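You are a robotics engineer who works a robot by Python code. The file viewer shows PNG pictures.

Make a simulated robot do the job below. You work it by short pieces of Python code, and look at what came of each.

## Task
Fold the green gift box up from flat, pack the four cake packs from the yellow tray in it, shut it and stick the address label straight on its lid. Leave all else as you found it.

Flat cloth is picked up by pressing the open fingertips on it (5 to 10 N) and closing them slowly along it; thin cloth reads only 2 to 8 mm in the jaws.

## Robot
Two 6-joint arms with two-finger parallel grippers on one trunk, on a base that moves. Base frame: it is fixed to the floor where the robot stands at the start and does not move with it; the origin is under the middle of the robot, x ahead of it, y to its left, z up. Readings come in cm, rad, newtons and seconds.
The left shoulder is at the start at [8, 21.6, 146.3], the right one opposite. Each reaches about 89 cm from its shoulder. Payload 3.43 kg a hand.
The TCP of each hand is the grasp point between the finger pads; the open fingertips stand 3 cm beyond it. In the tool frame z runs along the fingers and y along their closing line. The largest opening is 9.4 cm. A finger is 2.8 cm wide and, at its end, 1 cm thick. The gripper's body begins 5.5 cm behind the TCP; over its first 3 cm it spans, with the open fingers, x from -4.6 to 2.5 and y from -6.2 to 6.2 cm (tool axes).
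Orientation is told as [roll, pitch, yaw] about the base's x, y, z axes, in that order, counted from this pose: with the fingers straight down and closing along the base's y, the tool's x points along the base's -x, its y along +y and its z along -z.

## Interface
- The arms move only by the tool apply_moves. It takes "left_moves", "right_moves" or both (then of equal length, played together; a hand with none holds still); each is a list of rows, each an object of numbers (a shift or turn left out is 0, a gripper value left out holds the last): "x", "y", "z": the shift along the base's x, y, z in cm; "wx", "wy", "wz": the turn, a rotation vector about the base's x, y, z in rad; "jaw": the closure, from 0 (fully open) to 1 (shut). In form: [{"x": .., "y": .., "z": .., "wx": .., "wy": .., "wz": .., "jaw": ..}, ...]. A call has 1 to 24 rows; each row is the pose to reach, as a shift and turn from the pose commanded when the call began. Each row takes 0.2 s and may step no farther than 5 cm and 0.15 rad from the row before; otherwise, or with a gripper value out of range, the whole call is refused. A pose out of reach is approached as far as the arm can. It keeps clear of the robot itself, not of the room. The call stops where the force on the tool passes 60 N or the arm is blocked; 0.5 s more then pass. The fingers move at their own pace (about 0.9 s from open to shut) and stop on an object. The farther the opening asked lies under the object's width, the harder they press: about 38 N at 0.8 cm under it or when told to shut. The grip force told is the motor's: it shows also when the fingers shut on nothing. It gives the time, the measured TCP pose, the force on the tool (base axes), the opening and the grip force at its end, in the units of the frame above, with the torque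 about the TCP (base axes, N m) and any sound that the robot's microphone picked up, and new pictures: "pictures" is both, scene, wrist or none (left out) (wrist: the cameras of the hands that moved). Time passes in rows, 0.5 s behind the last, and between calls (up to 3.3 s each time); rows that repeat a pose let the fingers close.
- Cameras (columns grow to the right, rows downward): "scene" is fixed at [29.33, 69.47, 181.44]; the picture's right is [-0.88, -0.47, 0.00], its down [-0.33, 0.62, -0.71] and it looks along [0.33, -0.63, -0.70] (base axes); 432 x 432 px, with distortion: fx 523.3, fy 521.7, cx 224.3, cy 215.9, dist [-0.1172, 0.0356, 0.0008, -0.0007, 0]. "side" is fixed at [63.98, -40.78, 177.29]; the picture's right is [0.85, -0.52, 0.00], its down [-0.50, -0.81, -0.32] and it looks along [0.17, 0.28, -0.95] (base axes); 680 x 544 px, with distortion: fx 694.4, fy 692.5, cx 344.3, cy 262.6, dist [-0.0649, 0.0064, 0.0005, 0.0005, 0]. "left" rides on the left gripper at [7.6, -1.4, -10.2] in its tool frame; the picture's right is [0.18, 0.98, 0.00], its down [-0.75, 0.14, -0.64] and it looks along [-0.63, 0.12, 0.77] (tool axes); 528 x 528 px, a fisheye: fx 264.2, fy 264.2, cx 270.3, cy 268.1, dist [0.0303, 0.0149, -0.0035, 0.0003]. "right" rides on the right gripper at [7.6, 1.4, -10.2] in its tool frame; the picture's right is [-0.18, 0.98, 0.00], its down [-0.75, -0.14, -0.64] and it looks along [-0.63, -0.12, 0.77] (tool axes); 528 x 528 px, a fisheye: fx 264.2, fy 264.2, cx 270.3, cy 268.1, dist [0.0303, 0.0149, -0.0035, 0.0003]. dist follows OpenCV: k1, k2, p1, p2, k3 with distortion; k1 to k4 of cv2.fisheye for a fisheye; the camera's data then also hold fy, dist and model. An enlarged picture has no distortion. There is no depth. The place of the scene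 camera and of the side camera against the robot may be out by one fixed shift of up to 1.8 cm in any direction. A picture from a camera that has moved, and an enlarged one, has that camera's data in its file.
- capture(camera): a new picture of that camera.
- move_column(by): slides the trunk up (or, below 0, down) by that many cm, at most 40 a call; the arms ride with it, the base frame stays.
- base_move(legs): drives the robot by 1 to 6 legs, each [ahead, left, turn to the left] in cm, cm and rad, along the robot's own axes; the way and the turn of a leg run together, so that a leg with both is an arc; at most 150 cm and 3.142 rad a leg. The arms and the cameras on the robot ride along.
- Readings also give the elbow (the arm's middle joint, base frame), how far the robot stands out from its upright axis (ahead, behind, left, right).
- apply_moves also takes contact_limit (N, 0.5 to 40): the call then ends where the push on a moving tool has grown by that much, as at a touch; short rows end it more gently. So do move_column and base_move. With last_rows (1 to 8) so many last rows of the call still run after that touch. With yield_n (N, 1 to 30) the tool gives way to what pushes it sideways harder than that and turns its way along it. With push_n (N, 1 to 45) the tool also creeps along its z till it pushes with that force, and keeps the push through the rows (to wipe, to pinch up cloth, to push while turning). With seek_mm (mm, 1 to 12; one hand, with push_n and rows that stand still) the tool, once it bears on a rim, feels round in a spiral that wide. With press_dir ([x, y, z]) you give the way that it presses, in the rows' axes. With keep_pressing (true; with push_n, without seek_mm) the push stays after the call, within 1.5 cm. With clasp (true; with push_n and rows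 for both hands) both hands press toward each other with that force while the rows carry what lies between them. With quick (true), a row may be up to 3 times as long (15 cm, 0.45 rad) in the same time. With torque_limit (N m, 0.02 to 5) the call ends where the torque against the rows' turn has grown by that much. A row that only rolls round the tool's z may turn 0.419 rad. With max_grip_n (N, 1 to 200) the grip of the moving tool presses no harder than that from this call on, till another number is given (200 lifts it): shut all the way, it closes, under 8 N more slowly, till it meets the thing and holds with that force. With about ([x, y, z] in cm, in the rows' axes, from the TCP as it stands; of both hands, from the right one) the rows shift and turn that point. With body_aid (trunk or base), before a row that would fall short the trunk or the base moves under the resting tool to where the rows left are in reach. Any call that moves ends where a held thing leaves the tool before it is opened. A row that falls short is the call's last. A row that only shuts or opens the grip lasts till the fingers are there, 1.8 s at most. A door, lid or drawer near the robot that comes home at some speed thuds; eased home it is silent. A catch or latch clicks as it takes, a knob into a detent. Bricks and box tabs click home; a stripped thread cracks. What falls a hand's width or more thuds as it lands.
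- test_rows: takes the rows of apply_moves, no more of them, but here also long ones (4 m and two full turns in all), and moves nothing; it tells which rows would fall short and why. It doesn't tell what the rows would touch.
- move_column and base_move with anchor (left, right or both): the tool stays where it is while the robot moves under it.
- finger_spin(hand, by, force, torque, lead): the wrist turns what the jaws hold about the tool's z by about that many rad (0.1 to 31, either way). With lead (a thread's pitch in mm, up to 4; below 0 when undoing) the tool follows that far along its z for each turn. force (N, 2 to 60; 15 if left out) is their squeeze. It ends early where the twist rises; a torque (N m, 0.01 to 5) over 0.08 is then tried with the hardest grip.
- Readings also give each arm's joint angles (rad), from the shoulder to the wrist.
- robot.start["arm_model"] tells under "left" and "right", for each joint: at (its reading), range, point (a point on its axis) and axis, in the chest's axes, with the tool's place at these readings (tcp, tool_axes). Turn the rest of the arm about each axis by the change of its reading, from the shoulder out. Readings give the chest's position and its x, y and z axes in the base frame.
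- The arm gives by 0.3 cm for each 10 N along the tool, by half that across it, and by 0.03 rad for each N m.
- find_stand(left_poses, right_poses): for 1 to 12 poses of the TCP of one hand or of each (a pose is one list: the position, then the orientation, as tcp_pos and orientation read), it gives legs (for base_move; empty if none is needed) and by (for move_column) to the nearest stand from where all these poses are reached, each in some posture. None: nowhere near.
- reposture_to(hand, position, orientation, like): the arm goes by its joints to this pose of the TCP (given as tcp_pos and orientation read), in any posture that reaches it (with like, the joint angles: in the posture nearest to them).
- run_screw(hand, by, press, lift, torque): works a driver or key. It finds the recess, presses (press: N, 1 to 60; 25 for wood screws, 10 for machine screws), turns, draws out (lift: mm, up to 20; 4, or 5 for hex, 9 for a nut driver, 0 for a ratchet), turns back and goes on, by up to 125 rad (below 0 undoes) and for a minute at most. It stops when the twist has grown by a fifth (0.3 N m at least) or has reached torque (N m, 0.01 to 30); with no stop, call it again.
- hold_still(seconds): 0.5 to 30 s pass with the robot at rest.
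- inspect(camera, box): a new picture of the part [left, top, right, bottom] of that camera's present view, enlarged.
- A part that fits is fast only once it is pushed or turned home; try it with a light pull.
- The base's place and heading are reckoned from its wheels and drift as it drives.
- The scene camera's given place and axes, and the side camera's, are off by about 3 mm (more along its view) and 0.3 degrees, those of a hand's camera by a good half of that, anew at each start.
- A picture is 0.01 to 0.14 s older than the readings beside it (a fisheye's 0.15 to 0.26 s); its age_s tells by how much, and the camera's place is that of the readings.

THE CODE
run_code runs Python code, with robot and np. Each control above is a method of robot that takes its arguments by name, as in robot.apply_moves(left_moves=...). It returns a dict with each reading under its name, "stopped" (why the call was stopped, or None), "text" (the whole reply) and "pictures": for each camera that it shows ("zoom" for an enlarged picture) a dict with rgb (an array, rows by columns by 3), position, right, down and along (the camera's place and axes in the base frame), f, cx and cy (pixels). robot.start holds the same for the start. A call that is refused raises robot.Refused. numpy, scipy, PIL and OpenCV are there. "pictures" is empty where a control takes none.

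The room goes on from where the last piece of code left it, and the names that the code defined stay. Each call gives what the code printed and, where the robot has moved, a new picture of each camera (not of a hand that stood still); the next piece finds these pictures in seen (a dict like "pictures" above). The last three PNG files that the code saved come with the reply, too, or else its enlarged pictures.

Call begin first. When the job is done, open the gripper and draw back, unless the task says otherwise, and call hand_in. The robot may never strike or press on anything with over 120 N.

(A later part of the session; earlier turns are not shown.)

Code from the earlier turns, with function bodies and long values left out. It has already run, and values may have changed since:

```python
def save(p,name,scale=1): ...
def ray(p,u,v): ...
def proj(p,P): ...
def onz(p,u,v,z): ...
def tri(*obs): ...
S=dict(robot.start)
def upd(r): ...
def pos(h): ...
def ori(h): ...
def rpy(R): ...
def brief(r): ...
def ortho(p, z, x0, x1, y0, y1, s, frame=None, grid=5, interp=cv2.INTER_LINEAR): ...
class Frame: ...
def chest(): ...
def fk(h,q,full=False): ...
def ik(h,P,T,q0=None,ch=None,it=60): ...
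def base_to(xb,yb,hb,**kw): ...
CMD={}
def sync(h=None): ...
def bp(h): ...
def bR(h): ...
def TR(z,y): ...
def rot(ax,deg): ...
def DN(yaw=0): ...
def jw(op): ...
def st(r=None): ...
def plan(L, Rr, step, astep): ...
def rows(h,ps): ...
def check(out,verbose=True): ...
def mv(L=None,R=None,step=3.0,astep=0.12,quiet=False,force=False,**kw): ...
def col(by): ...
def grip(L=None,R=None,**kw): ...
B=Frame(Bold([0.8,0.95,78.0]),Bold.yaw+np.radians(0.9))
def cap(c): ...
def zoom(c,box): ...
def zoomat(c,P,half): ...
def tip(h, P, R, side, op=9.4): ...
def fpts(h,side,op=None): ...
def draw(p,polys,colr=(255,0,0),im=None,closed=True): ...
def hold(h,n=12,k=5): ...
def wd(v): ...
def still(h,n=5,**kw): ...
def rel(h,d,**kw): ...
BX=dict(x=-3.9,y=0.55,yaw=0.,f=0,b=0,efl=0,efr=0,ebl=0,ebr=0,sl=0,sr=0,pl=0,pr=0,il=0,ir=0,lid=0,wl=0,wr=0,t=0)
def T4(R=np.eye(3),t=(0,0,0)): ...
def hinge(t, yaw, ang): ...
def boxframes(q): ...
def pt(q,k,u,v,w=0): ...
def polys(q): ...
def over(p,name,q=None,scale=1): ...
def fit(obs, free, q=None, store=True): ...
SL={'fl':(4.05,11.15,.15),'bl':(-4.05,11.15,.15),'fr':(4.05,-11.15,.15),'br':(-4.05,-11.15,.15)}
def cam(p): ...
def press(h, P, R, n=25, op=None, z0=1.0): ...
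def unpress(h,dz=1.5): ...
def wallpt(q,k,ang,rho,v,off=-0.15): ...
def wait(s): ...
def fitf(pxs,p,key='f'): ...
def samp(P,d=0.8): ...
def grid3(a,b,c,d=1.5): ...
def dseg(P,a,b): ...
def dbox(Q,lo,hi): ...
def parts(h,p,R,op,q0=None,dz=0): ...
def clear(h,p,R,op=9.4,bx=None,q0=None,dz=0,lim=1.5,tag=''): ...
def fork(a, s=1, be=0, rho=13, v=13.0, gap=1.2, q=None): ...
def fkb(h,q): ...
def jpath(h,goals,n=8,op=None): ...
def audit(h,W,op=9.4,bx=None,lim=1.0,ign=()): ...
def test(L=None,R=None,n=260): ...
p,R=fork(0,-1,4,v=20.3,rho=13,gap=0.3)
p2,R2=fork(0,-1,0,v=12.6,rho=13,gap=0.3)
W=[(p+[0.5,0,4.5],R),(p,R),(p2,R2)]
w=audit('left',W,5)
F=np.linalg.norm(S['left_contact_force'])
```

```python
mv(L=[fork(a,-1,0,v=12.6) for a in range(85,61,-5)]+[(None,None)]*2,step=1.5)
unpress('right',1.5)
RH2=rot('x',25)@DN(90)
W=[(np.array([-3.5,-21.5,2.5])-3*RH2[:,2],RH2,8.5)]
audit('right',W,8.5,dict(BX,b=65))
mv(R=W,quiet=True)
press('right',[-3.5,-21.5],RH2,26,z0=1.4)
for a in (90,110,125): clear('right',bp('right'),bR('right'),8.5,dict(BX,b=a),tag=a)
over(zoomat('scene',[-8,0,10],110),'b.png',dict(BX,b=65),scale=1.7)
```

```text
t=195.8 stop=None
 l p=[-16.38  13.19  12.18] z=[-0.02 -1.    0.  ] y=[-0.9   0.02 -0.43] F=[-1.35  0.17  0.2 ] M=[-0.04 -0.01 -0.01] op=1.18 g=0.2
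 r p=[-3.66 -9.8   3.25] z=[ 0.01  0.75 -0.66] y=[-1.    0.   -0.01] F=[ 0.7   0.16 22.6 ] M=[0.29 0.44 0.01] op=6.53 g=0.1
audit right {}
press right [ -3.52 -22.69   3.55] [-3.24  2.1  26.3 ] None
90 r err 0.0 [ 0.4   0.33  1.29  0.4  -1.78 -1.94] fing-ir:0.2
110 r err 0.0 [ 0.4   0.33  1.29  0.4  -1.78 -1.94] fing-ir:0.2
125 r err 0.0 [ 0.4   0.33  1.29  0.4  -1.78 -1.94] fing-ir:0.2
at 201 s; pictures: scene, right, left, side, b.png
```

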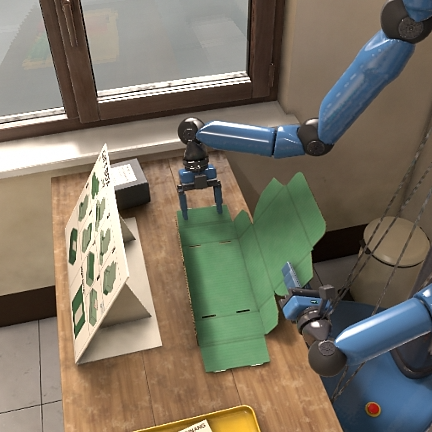

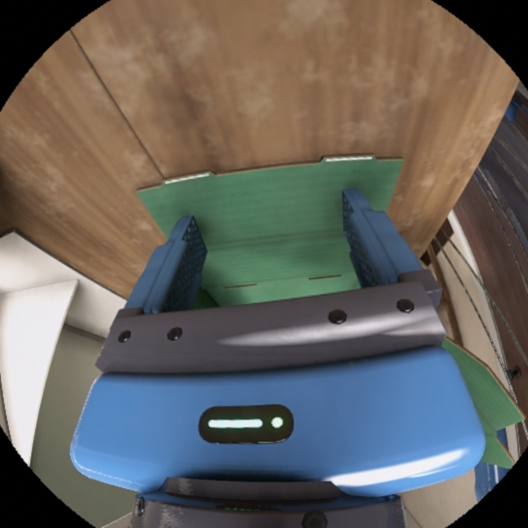

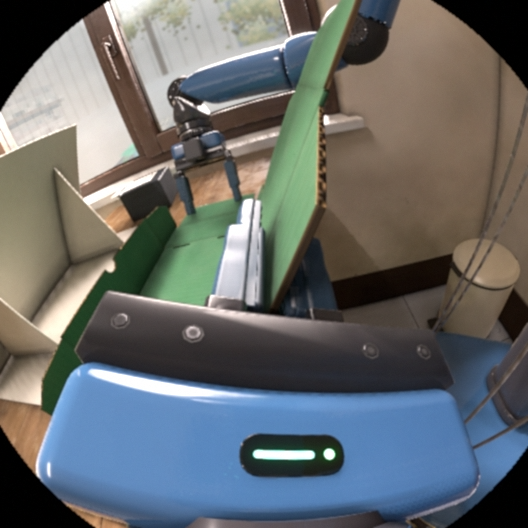

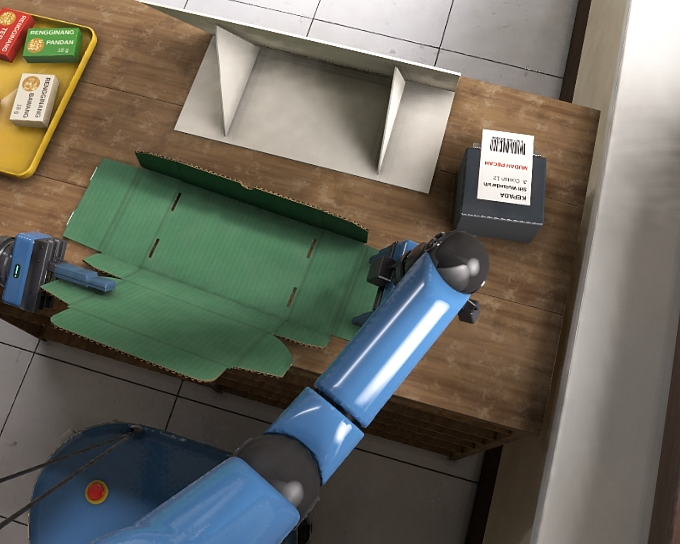

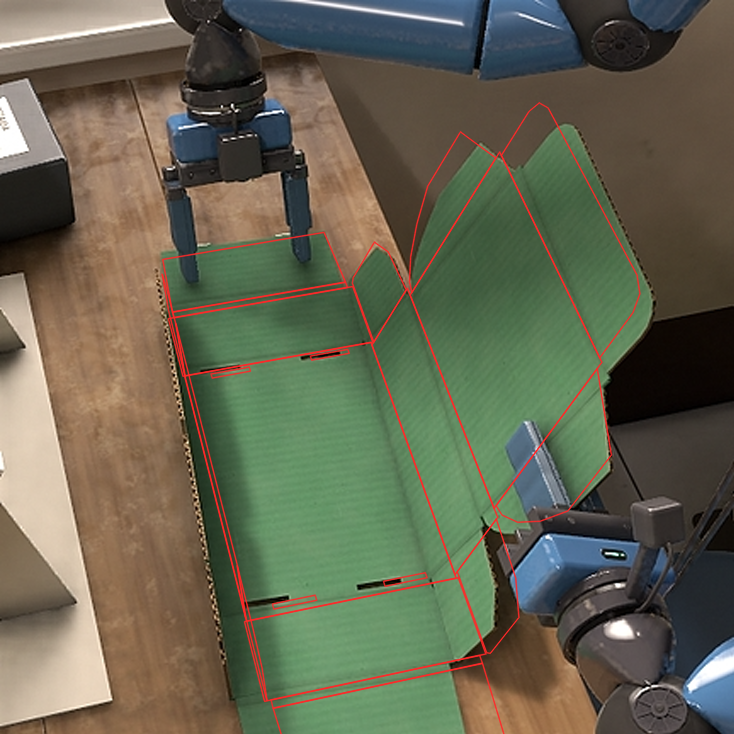

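```python
sd=cam(seen['side'])
fit([(sd,'base',SL['fl'],(176.5,202)),(sd,'base',SL['bl'],(154.5,248)),(sd,'base',SL['fr'],(311.5,248.5)),(sd,'base',SL['br'],(292,297))],['x','y','yaw'])
p,R=CMD['left'];Fm=boxframes(dict(BX,b=0))['b'];loc=np.linalg.inv(Fm)@np.r_[p,1];print(loc,np.degrees(np.arctan2(loc[2],loc[0])),np.hypot(loc[0],loc[2]))
rho=np.hypot(loc[0],loc[2]);v=-loc[1]
W=[fork(a,-1,0,v=v,rho=rho) for a in list(range(60,121,6))]
audit('left',W,1.2,dict(BX,b=90,lid=0),lim=0.5)
mv(L=W+[(None,None)]*6,step=1.5)
over(zoomat('scene',[-6,0,10],110),'a.png',dict(BX,b=120),scale=1.7)
mv(L=[fork(a,-1,0,v=v,rho=rho) for a in range(115,84,-5)]+[(None,None,4)]*5,step=1.5)
over(zoomat('scene',[-6,0,10],110),'b.png',dict(BX,b=87),scale=1.7)
```

```text
{'x': -2.35, 'y': -0.02, 'yaw': -4.34} rms 0.016
[  7.2  -12.24  11.97   1.  ] 58.9606257971022 13.97291733861341
audit left {'fing-wl': (-0.5, 4), 'fing-lid': (-0.4, 4)}
t=204.8 stop=None
 l p=[-1.72 12.13 12.09] z=[-0.08 -1.    0.01] y=[-0.87  0.07  0.5 ] F=[-1.1   1.45  0.7 ] M=[-0.01 -0.01 -0.01] op=1.19 g=1.0
 r p=[ -3.52 -22.7    3.55] z=[-0.    0.41 -0.91] y=[-1. -0.  0.] F=[-3.59  2.02 24.8 ] M=[ 0.07  0.21 -0.02] op=8.48 g=0.0
t=207.9 stop=None
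 l p=[-9.87 12.66 14.23] z=[-0.08 -1.    0.01] y=[-0.99  0.08 -0.09] F=[ 0.22 -0.21  1.  ] M=[ 0.01 -0.01 -0.01] op=3.95 g=0.1
 r p=[ -3.52 -22.7    3.55] z=[-0.    0.41 -0.91] y=[-1. -0.  0.] F=[-3.75  2.58 25.4 ] M=[ 0.09  0.19 -0.03] op=8.48 g=0.1
at 208 s; pictures: scene, left, side, a.png, b.png
```

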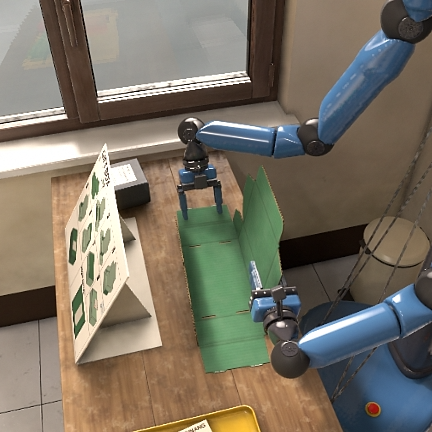

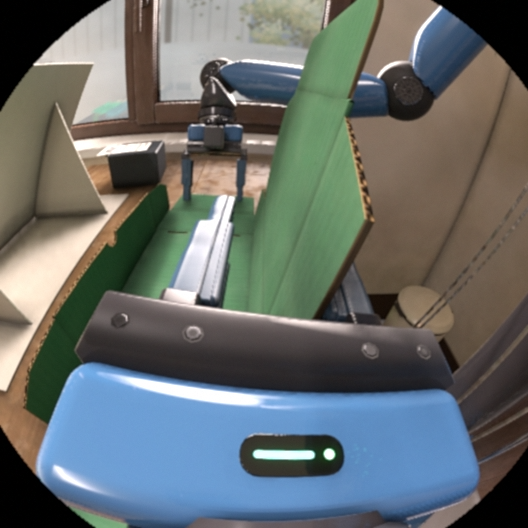

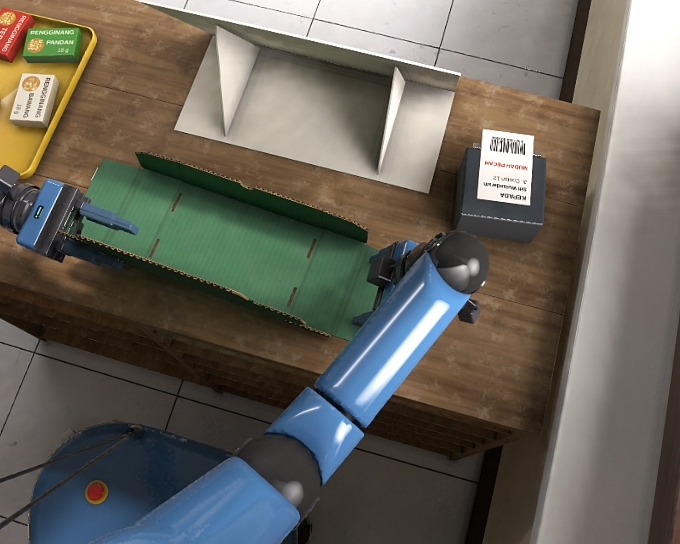

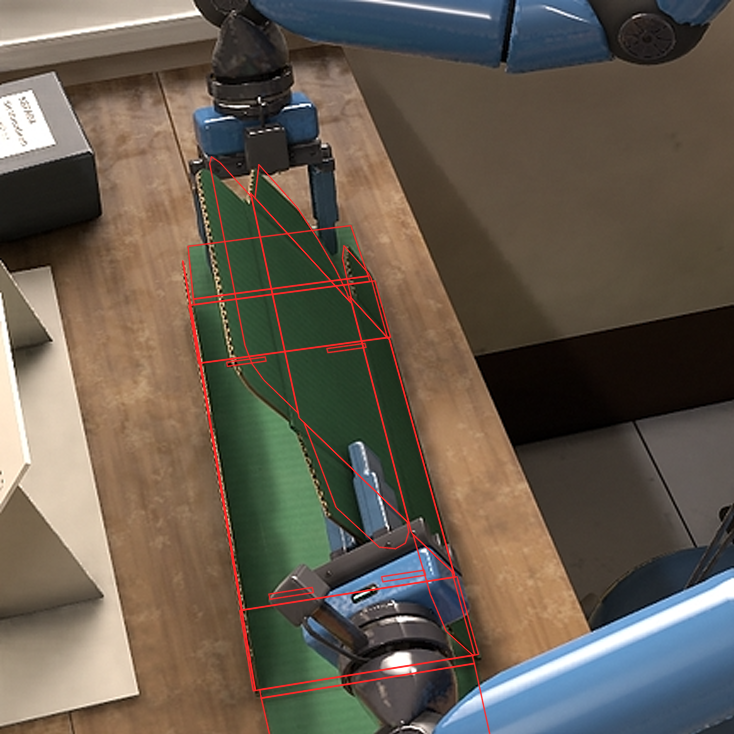

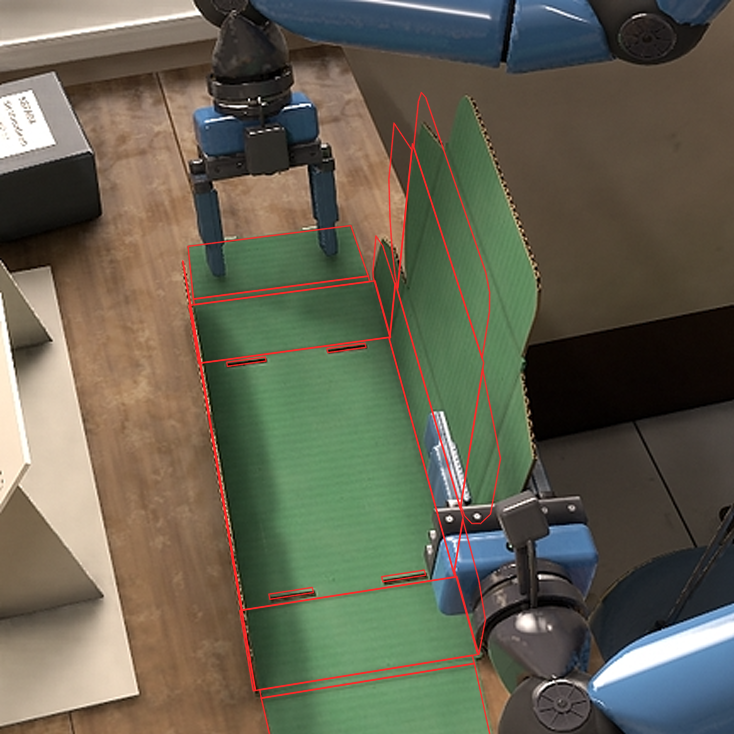

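```python
def overfold_b(a,t):
    mv(L=[(None,None,1.2)]*4+[fork(x,-1,0,v=v,rho=rho) for x in np.linspace(90,a,7)]+[(None,None)]*int(t/0.2),step=1.5,quiet=True)
    mv(L=[(*fork(x,-1,0,v=v,rho=rho),) for x in np.linspace(a,86,7)]+[(None,None,6)]*8,step=1.5)
overfold_b(127,4)
pl=cap('left');zs=zoomat('scene',[-6,0,10],110)
over(zs,'b.png',dict(BX,b=87),scale=1.7);over(pl,'a.png',dict(BX,b=87),scale=1.7)
```

```text
t=221.3 stop=None
 l p=[-9.69 12.88 14.28] z=[-0.07 -1.    0.01] y=[-0.99  0.07 -0.07] F=[0.78 0.09 0.3 ] M=[0.01 0.01 0.  ] op=6.0 g=0.1
 r p=[ -3.51 -22.71   3.55] z=[-0.    0.41 -0.91] y=[-1. -0.  0.] F=[-4.44  1.86 24.6 ] M=[ 0.07  0.2  -0.06] op=8.48 g=0.1
at 221 s; pictures: scene, left, side, b.png, a.png
```

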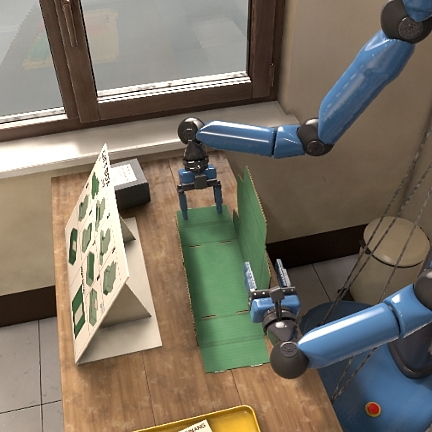

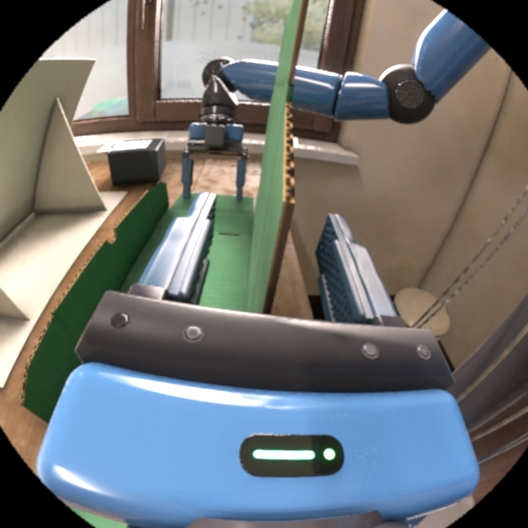

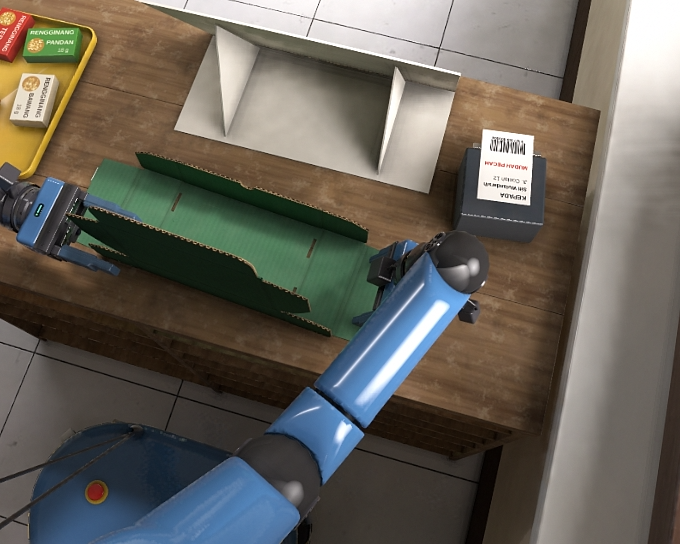

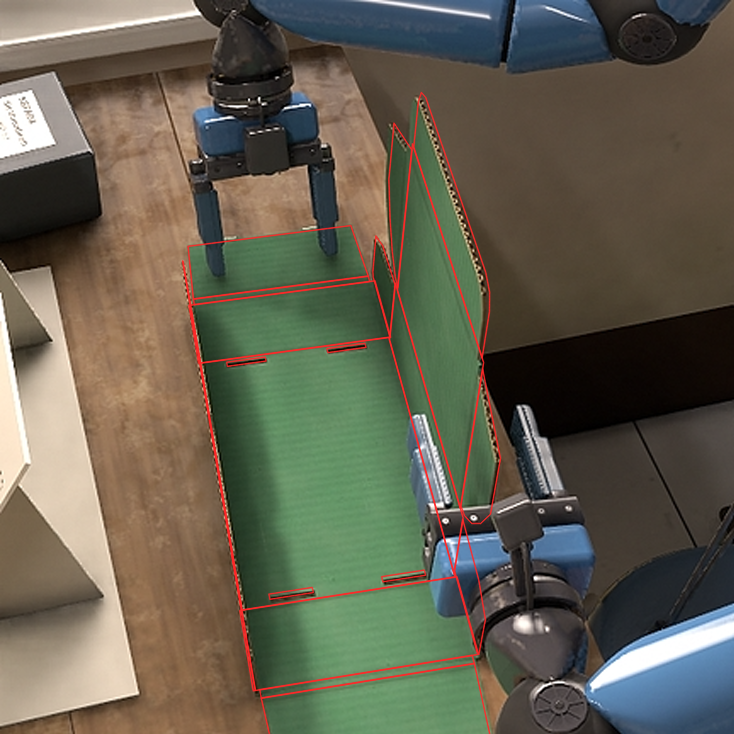

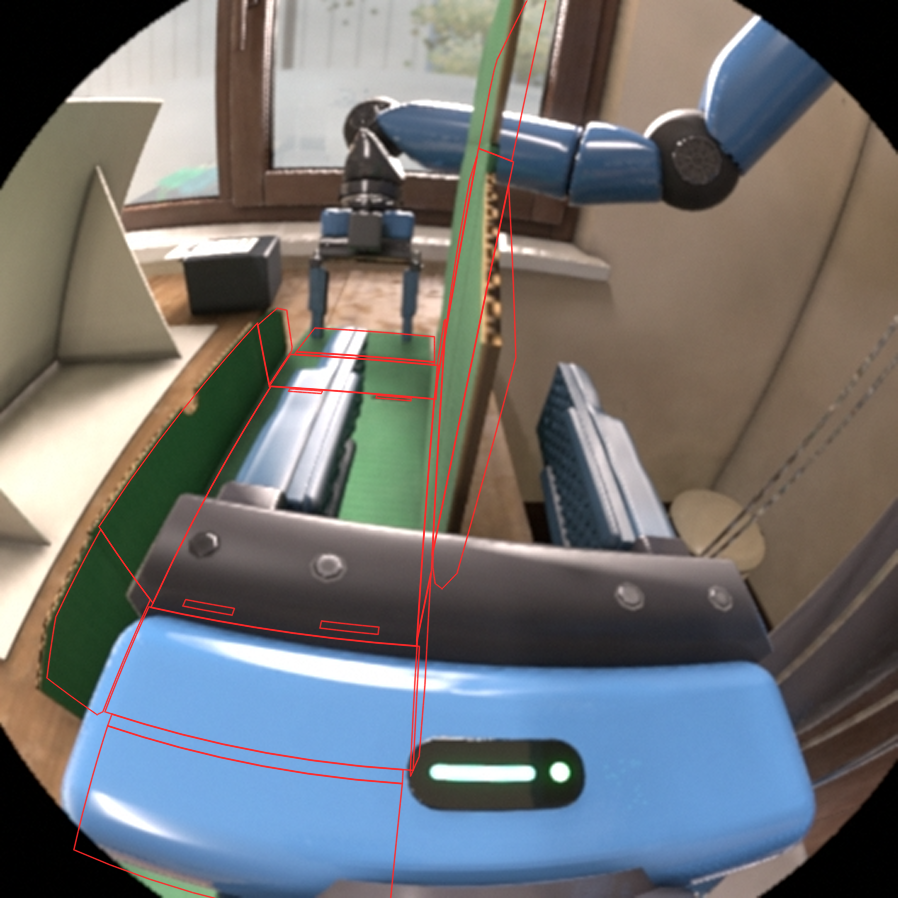

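```python
BX['b']=88
p,R=CMD['left']
mv(L=[(p-R[:,2]*8.5,R)],quiet=True)
W=jpath('left',[([-6,32,15],rot('y',-15)@DN(-40))],op=6)
audit('left',W,6)
mv(L=W,quiet=True)
unpress('right',3)
W=[([-3,-25,12],rot('y',-12)@DN(60))]
audit('right',W,8.5);mv(R=W,quiet=True)
print(S['trunk travel left (down, up)'])
col(15);st();print(B.inv(S['chest position']))
Pg=pt(BX,'t',3.6,0);print(Pg)
Rg=DN(-90+BX['yaw'])
W=[([-3,-25,33],rot('y',-20)@DN(0)),([-6,-12,34],rot('y',-20)@DN(-70)),(Pg+[0,0,7],rot('y',-10)@Rg),(Pg,Rg)]
audit('right',W,8.5)
for s in np.linspace(0,180,5):
    c=np.array([-11.5,6,0]);P=c+rot('z',s)@[-8.4,0,Pg[2]+4.5];clear('right',P,DN(-90+s),0.3,dict(BX,x=50),tag=s)
```

```text
audit left {}
audit right {}
[-68.6, 15.4]
None [24.29, -28.99, 150.5]
 l p=[-5.75 31.81 29.85] z=[ 0.25  0.   -0.97] y=[0.62 0.77 0.17] F=[-0.78  0.05  0.4 ] M=[ 0.02  0.02 -0.01] op=6.0 g=0.1
 r p=[ -3.02 -24.92  25.69] z=[ 0.21 -0.   -0.98] y=[-0.85  0.5  -0.18] F=[-0.7 -0.3 -0.1] M=[ 0.   -0.01 -0.01] op=8.51 g=0.1
[-53.94   9.12  72.5 ]
[-10.85   0.63  25.13]
audit right {'IK': (np.float64(0.4), 24)}
0.0 r err 4.9 [-0.63 -0.01  2.15 -0.   -2.01  2.18] 
45.0 r err 5.0 [-0.42 -0.03  2.17 -0.   -2.01  1.2 ] 
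90.0 r err 4.2 [-0.3   0.1   2.03 -0.   -2.01  0.28] 
135.0 r err 2.0 [-0.31  0.26  1.8  -0.   -2.01 -0.49] 
180.0 r err 0.0 [-0.42  0.37  1.64 -0.   -2.01 -1.17]
at 234 s; pictures: scene, right, left, side
```

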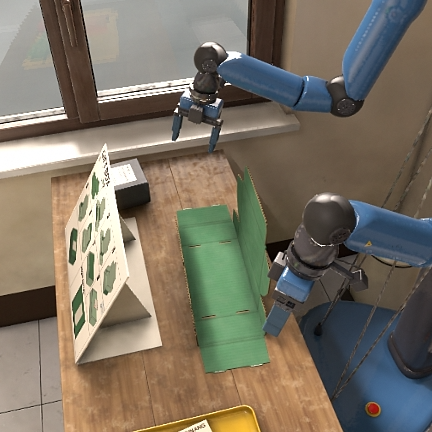

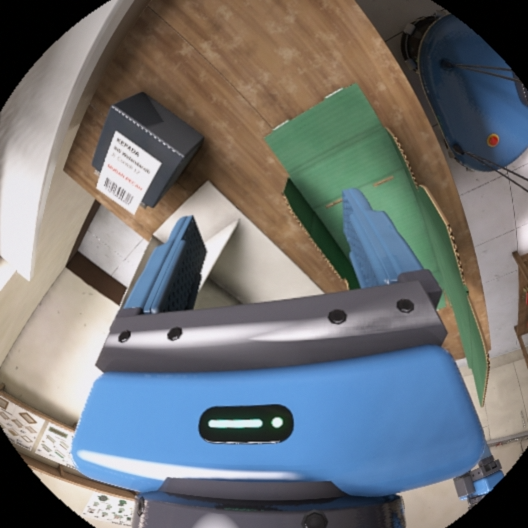

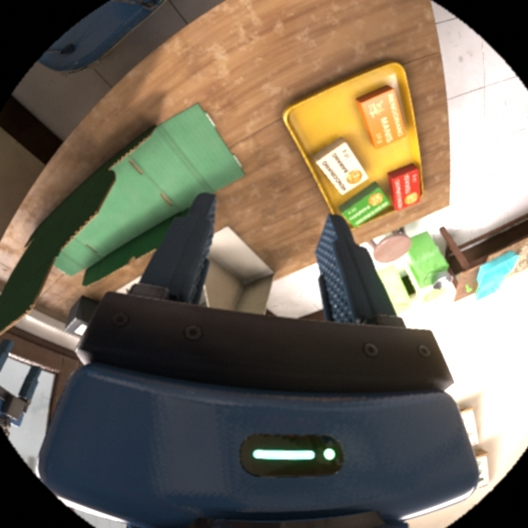

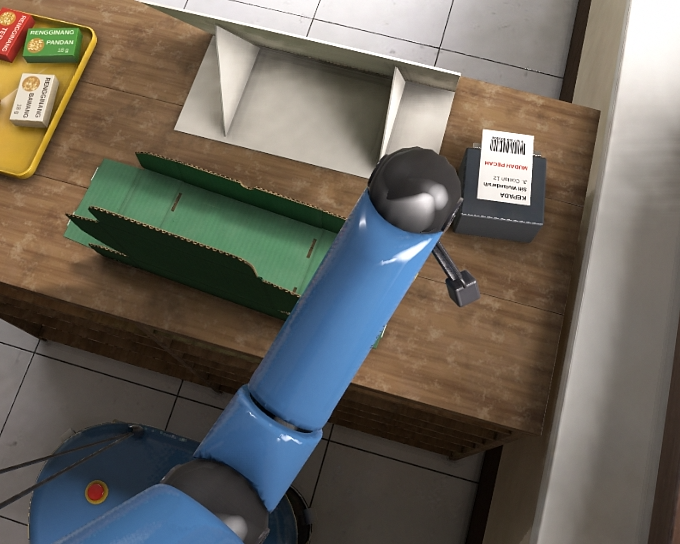

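```python
W=[([-4,-33,27],rot('y',-15)@DN(30))]
audit('right',W,8.5);mv(R=W,quiet=True)
Pg=pt(BX,'t',1.4,0);print(Pg)
W=[([-5,25,33],rot('y',-22)@DN(-70)),(Pg+[0.3,0,9],rot('x',-18)@Rg),(Pg+[0.3,0,4],rot('x',-8)@Rg),(Pg+[0.3,0,0],Rg)]
audit('left',W,7)
for s in np.linspace(0,180,7):
    c=np.array([-11.5,-1,0]);P=c+rot('z',s)@[-8.4,0,Pg[2]+3.8];clear('left',P,DN(-90+s),0.3,dict(BX,x=50),tag=s)
```

```text
audit right {}
[-10.77   0.62  22.94]
audit left {'body-t': (0.9, 21)}
0.0 l err 0.0 [-0.87  0.18  1.81  0.   -1.99 -0.69] 
30.0 l err 0.0 [-0.91  0.29  1.66  0.   -1.95 -0.12] 
60.0 l err 0.0 [-0.9   0.41  1.48  0.   -1.89  0.39] 
90.0 l err 0.0 [-0.85  0.51  1.32  0.   -1.83  0.86] 
120.0 l err 0.0 [-0.78  0.57  1.21  0.   -1.78  1.31] 
150.0 l err 0.0 [-0.7   0.58  1.2   0.   -1.78  1.76] 
180.0 l err 0.0 [-0.63  0.52  1.3   0.   -1.82  2.21]
at 235 s; pictures: scene, right, side
```

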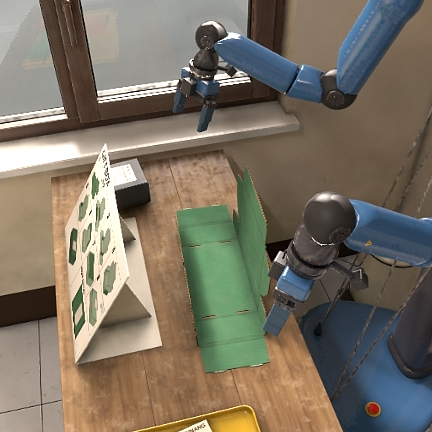

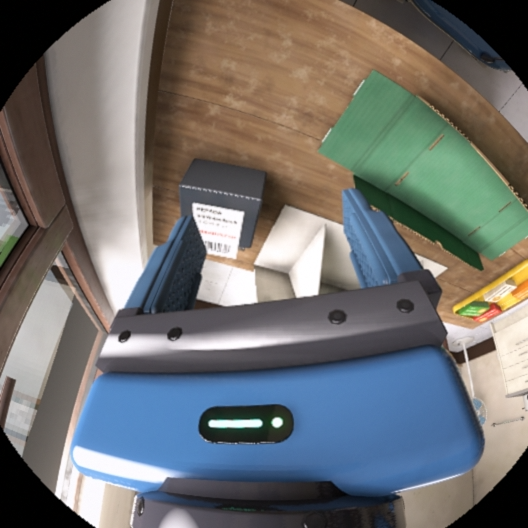

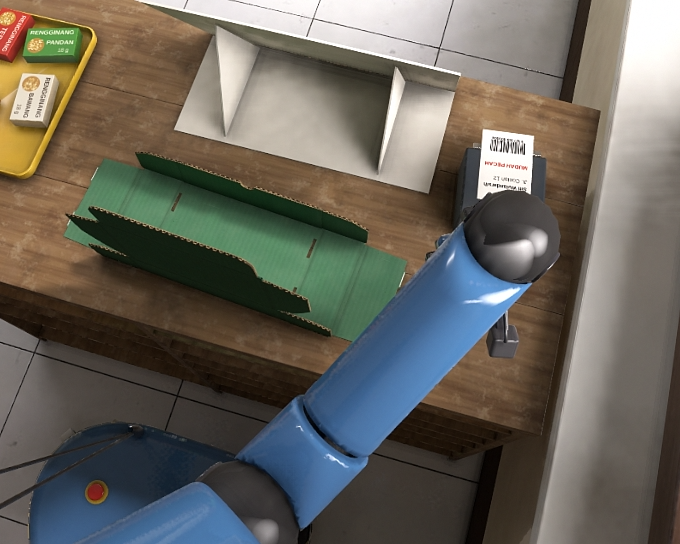

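```python
W=[(w[0],w[1],7) for w in W]
mv(L=W+[(None,None)]*3,step=2)
over(cap('left'),'a.png',scale=1.7)
```

```text
t=241.7 stop=None
 l p=[-10.79   0.74  23.03] z=[ 0.01 -0.   -1.  ] y=[ 1.   -0.08  0.01] F=[ 0.15 -0.42  0.6 ] M=[-0.01 -0.01 -0.01] op=7.01 g=0.0
 r p=[ -3.94 -33.1   27.18] z=[ 0.26  0.   -0.96] y=[-0.49  0.86 -0.13] F=[0.12 0.71 0.1 ] M=[ 0.01 -0.01  0.  ] op=8.51 g=0.0
at 242 s; pictures: scene, left, side, a.png
```

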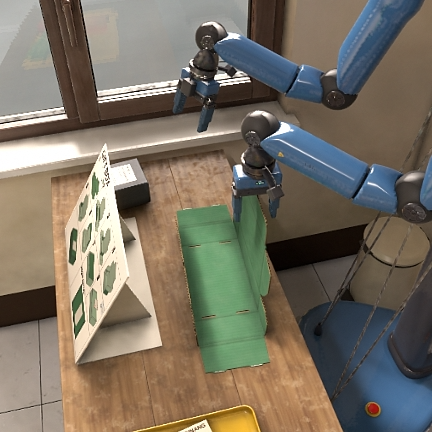

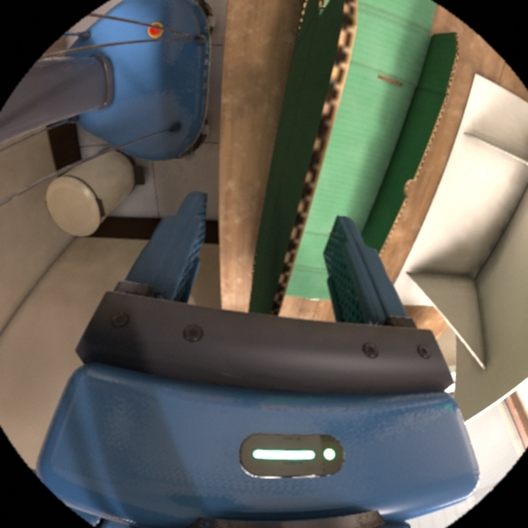

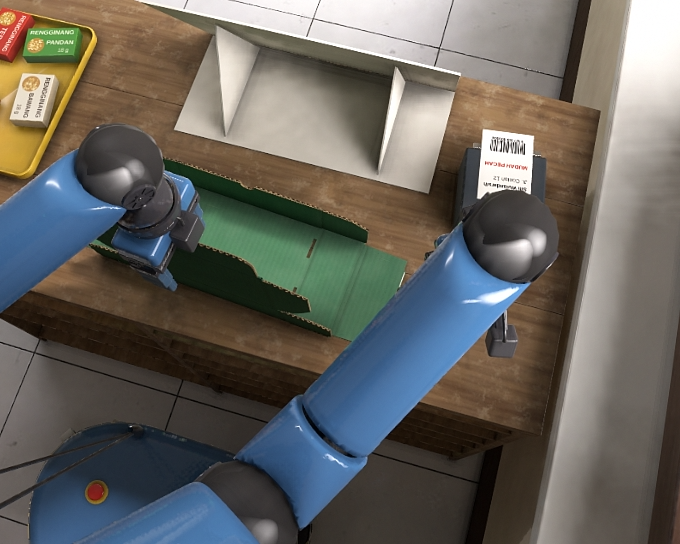

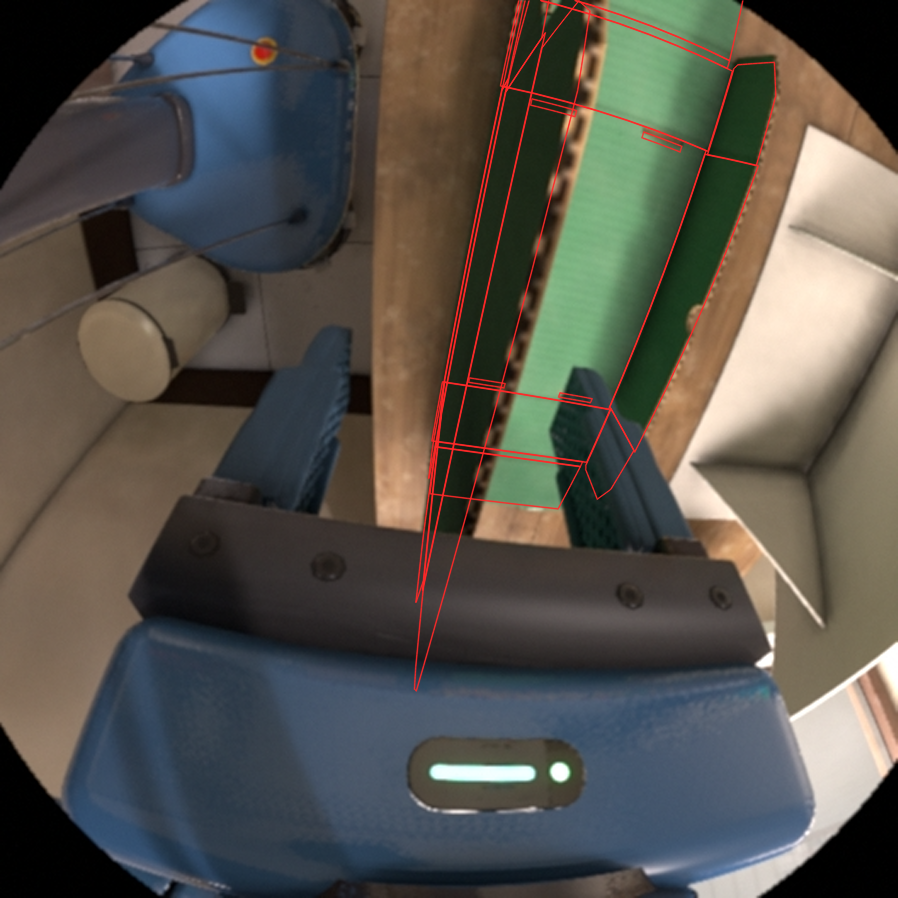

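```python
mv(L=[(None,None,1.2)]*5,quiet=True)
mv(L=[(None,None,0)]*6,max_grip_n=20)
p0=CMD['left'][0].copy()
mv(L=[(p0+[0,0,3.7],None)]+[(None,None)]*4,step=0.4)
over(zoomat('scene',[-6,0,10],110),'b.png',dict(BX,z=3.7),scale=1.7)
over(cap('right'),'a.png',dict(BX,z=3.7),scale=1.7)
```

```text
t=245.7 stop=None
 l p=[-10.72   0.57  23.21] z=[ 0.01  0.   -1.  ] y=[ 1.   -0.08  0.  ] F=[0.78 0.09 0.5 ] M=[ 0.03 -0.01  0.03] op=0.65 g=18.1
 r p=[ -3.95 -33.1   27.18] z=[ 0.26  0.   -0.96] y=[-0.49  0.86 -0.13] F=[ 0.25 -1.2   0.9 ] M=[-0.01  0.01  0.  ] op=8.51 g=0.0
t=248.6 stop=None
 l p=[-10.75   0.86  26.91] z=[ 0.  0. -1.] y=[ 1.   -0.08  0.  ] F=[-1.13 -0.03 -0.6 ] M=[-0.01  0.02  0.02] op=0.65 g=17.5
 r p=[ -3.93 -33.11  27.17] z=[ 0.26  0.   -0.96] y=[-0.49  0.86 -0.13] F=[ 0.61  0.94 -0.1 ] M=[ 0.02  0.01 -0.02] op=8.51 g=0.0
at 249 s; pictures: scene, left, side, b.png, a.png
```

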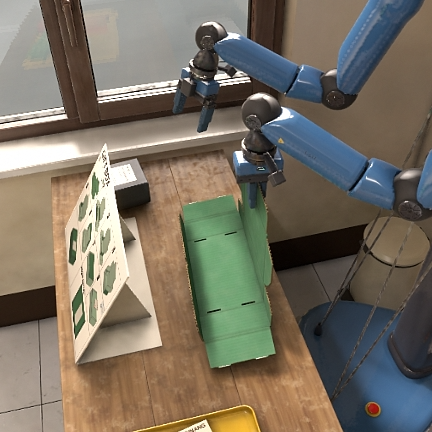

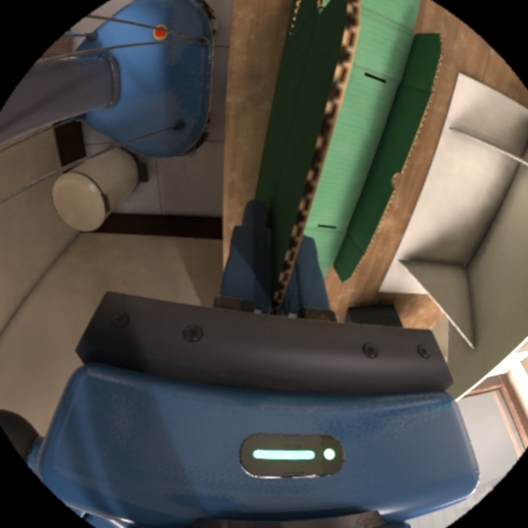

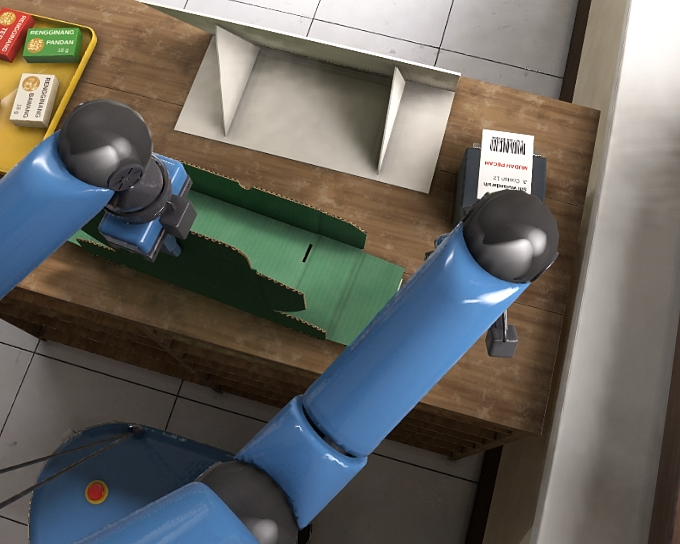

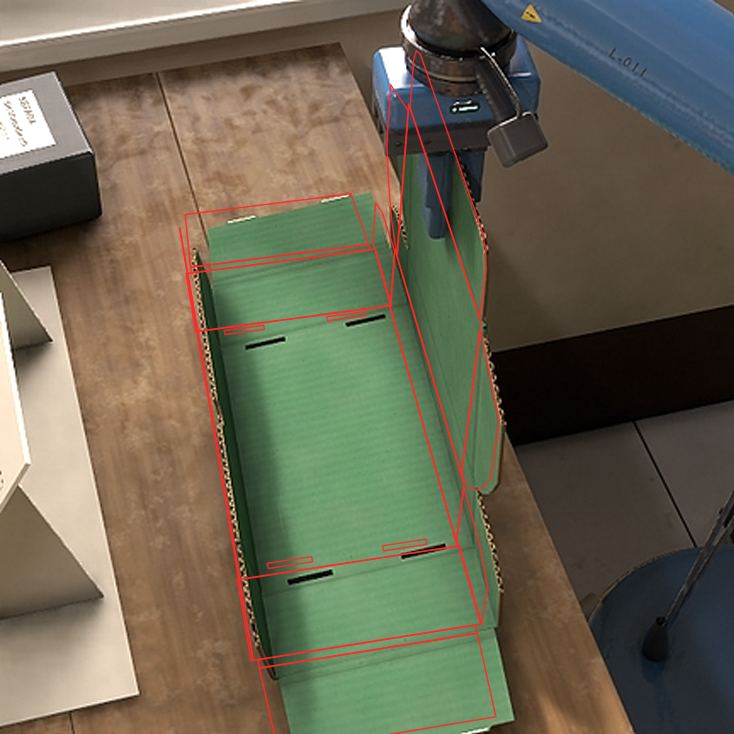

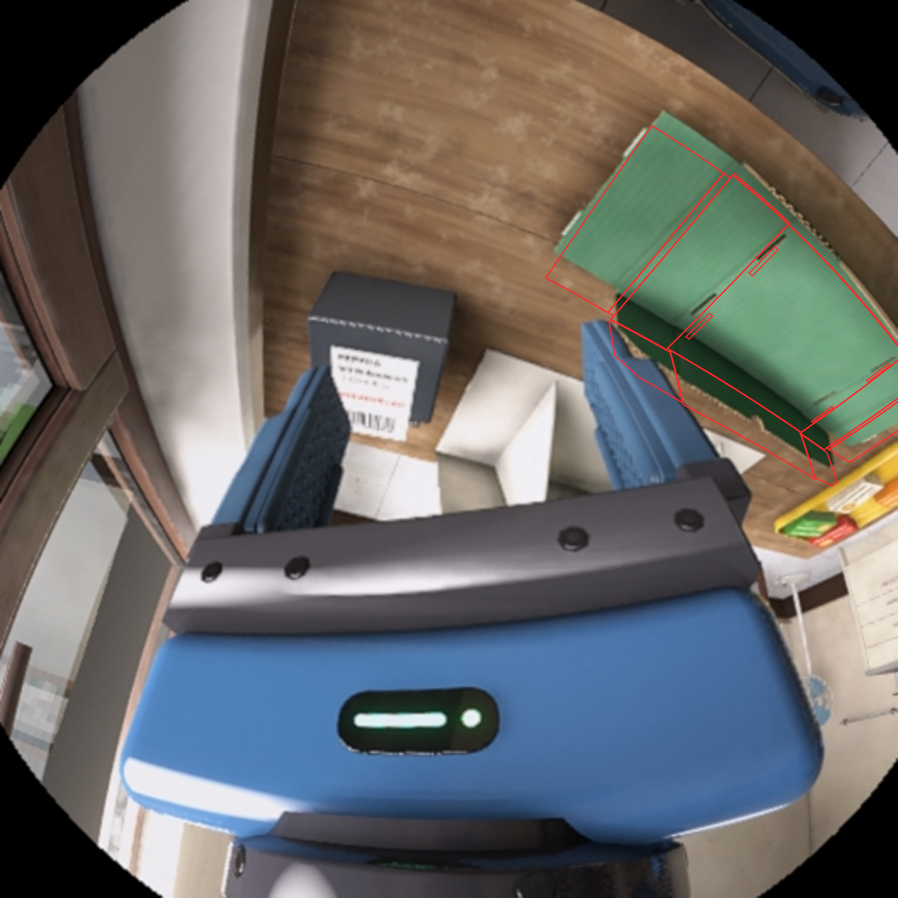

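```python
zz=CMD['left'][0][2]
def turnpose(s,c): return (np.array([c[0],c[1],0])+rot('z',s)@[-7.2,0,zz],DN(-90+s))
W=[turnpose(0,(-8,-1.5)),turnpose(15,(-11,-1.5))]+[turnpose(s,(-12.2,-1.5)) for s in range(30,91,10)]
mv(L=W+[(None,None)]*3,step=0.8,astep=0.05)
```

```text
t=258.4 stop=None
 l p=[-12.39  -8.54  26.94] z=[ 0.  0. -1.] y=[0. 1. 0.] F=[ 0.28  0.01 -1.1 ] M=[-0.06 -0.02 -0.03] op=0.65 g=17.9
 r p=[ -3.93 -33.11  27.17] z=[ 0.26  0.   -0.96] y=[-0.49  0.86 -0.13] F=[0.33 0.79 0.2 ] M=[-0.01  0.04  0.  ] op=8.51 g=0.0
at 258 s; pictures: scene, left, side
```

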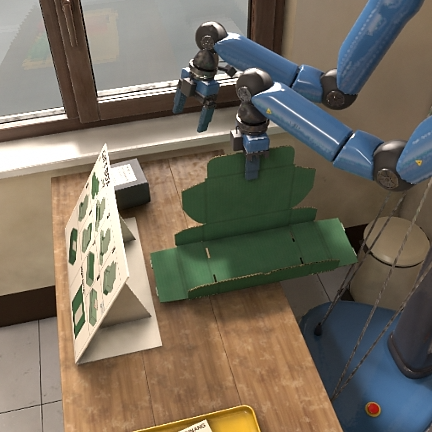

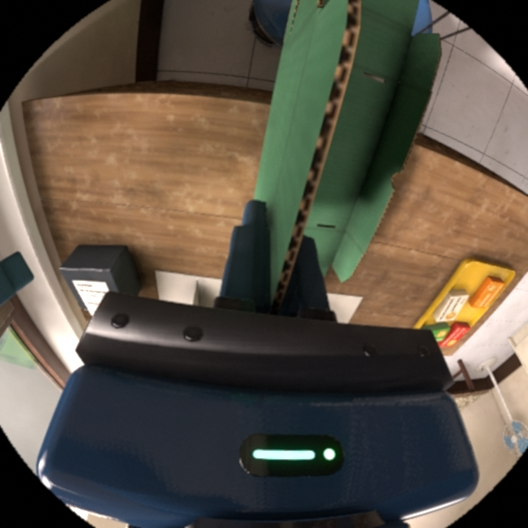

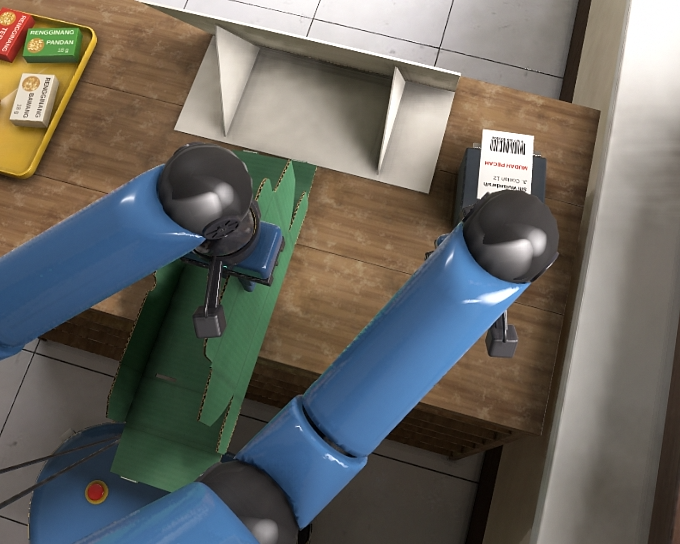

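```python
W=[turnpose(s,(-12.2,-1.5)) for s in range(100,141,10)]+[turnpose(150,(-11,0)),turnpose(165,(-8,2.5)),turnpose(180,(-4,5.5)),turnpose(180,(-2.5,6))]
mv(L=W+[(None,None)]*3,step=0.8,astep=0.05)
p0=CMD['left'][0].copy()
mv(L=[(p0+[0.5,0,-1.8],None),(p0+[1.0,0,-3.55],None)]+[(None,None)]*3,step=0.3)
mv(L=[(None,None,6)]*6,max_grip_n=200)
```

```text
t=268.1 stop=None
 l p=[ 4.4   6.18 26.92] z=[-0. -0. -1.] y=[-1.  0.  0.] F=[ 0.7  0.3 -0.4] M=[ 0.01 -0.05  0.  ] op=0.65 g=18.2
 r p=[ -3.95 -33.1   27.18] z=[ 0.26  0.   -0.96] y=[-0.49  0.86 -0.13] F=[ 0.72 -0.55 -0.5 ] M=[-0.01 -0.    0.  ] op=8.51 g=0.0
t=271.6 stop=None
 l p=[ 5.36  6.2  23.35] z=[-0. -0. -1.] y=[-1.  0.  0.] F=[ 0.35  0.08 -0.5 ] M=[ 0.04 -0.01  0.  ] op=0.65 g=18.2
 r p=[ -3.93 -33.11  27.17] z=[ 0.26  0.   -0.96] y=[-0.49  0.86 -0.13] F=[-0.27 -0.43  0.5 ] M=[-0.01  0.05  0.  ] op=8.51 g=0.1
t=273.6 stop=None
 l p=[ 5.35  6.2  23.36] z=[-0.01 -0.   -1.  ] y=[-1.  0.  0.] F=[-0.29  0.27 -0.3 ] M=[-0.01 -0.02 -0.01] op=6.07 g=0.0
 r p=[ -3.94 -33.1   27.18] z=[ 0.26  0.   -0.96] y=[-0.49  0.86 -0.13] F=[-0.29  0.27 -0.2 ] M=[-0.01 -0.01  0.03] op=8.51 g=0.1
at 274 s; pictures: scene, left, side
```

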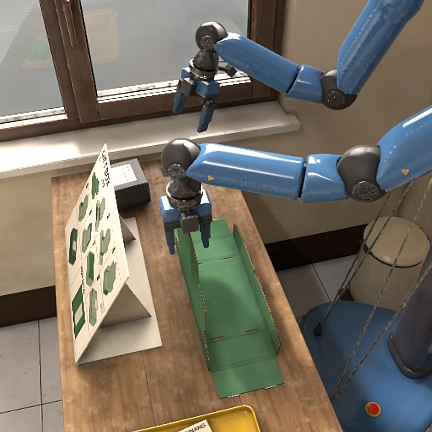

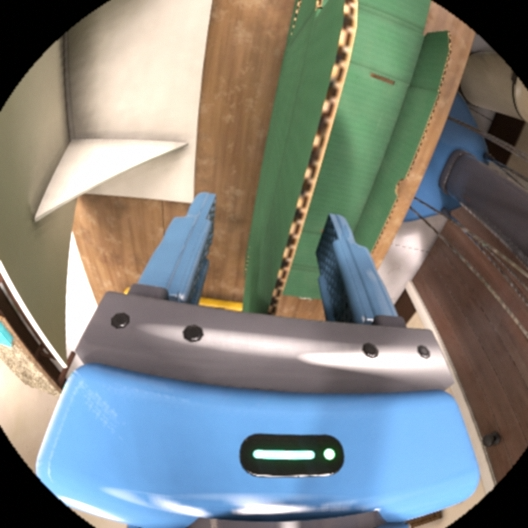

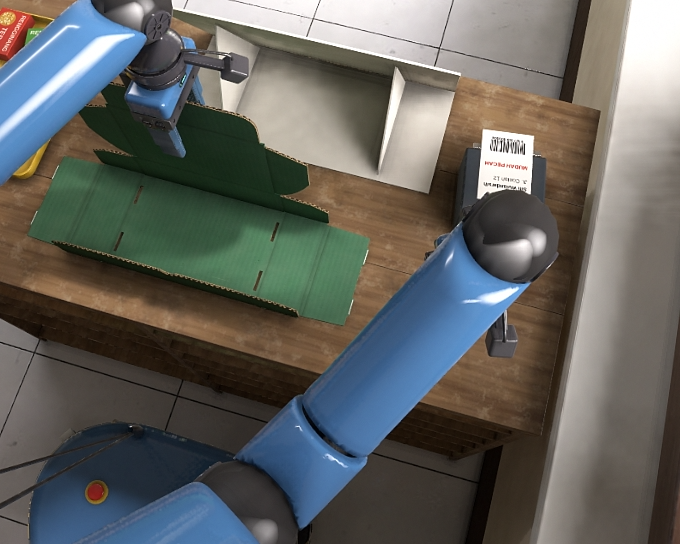

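```python
sd=cam(seen['side']);BX['yaw']=180;BX['x']=-2;BX['y']=6
fit([(sd,'base',SL['br'],(138,193)),(sd,'base',SL['fr'],(119,241.5)),(sd,'base',SL['bl'],(274.5,232)),(sd,'base',SL['fl'],(258.5,280))],['x','y','yaw'])
p0=CMD['left'][0].copy()
W=[(p0+[0,0,9.5],rot('x',-8)@DN(90)),([-4,16,33],rot('y',-20)@DN(30)),([-6,22,31],rot('y',-20)@DN(-50))]
w=audit('left',W,6)
if 'IK' not in w:
    mv(L=W,quiet=True)
    col(-14);st()
    zs=zoomat('scene',[-2,6,8],110);over(zs,'a.png',scale=1.7)
    over(zoomat('side',[-2,0,5],200),'b.png',scale=1.5)
```

```text
{'x': -1.97, 'y': 5.89, 'yaw': 179.47} rms 0.077
audit left {}
None [24.25, -29.02, 136.43]
 l p=[-6.23 22.05 17.59] z=[ 0.34  0.   -0.94] y=[0.72 0.64 0.27] F=[-0.86  0.54  0.4 ] M=[ 0.02 -0.01 -0.02] op=6.07 g=0.1
 r p=[ -4.08 -33.07  13.16] z=[ 0.26  0.   -0.96] y=[-0.49  0.86 -0.13] F=[-0.5   0.06  0.1 ] M=[ 0.01 -0.02 -0.02] op=8.51 g=0.0
at 282 s; pictures: scene, right, left, side, a.png, b.png
```

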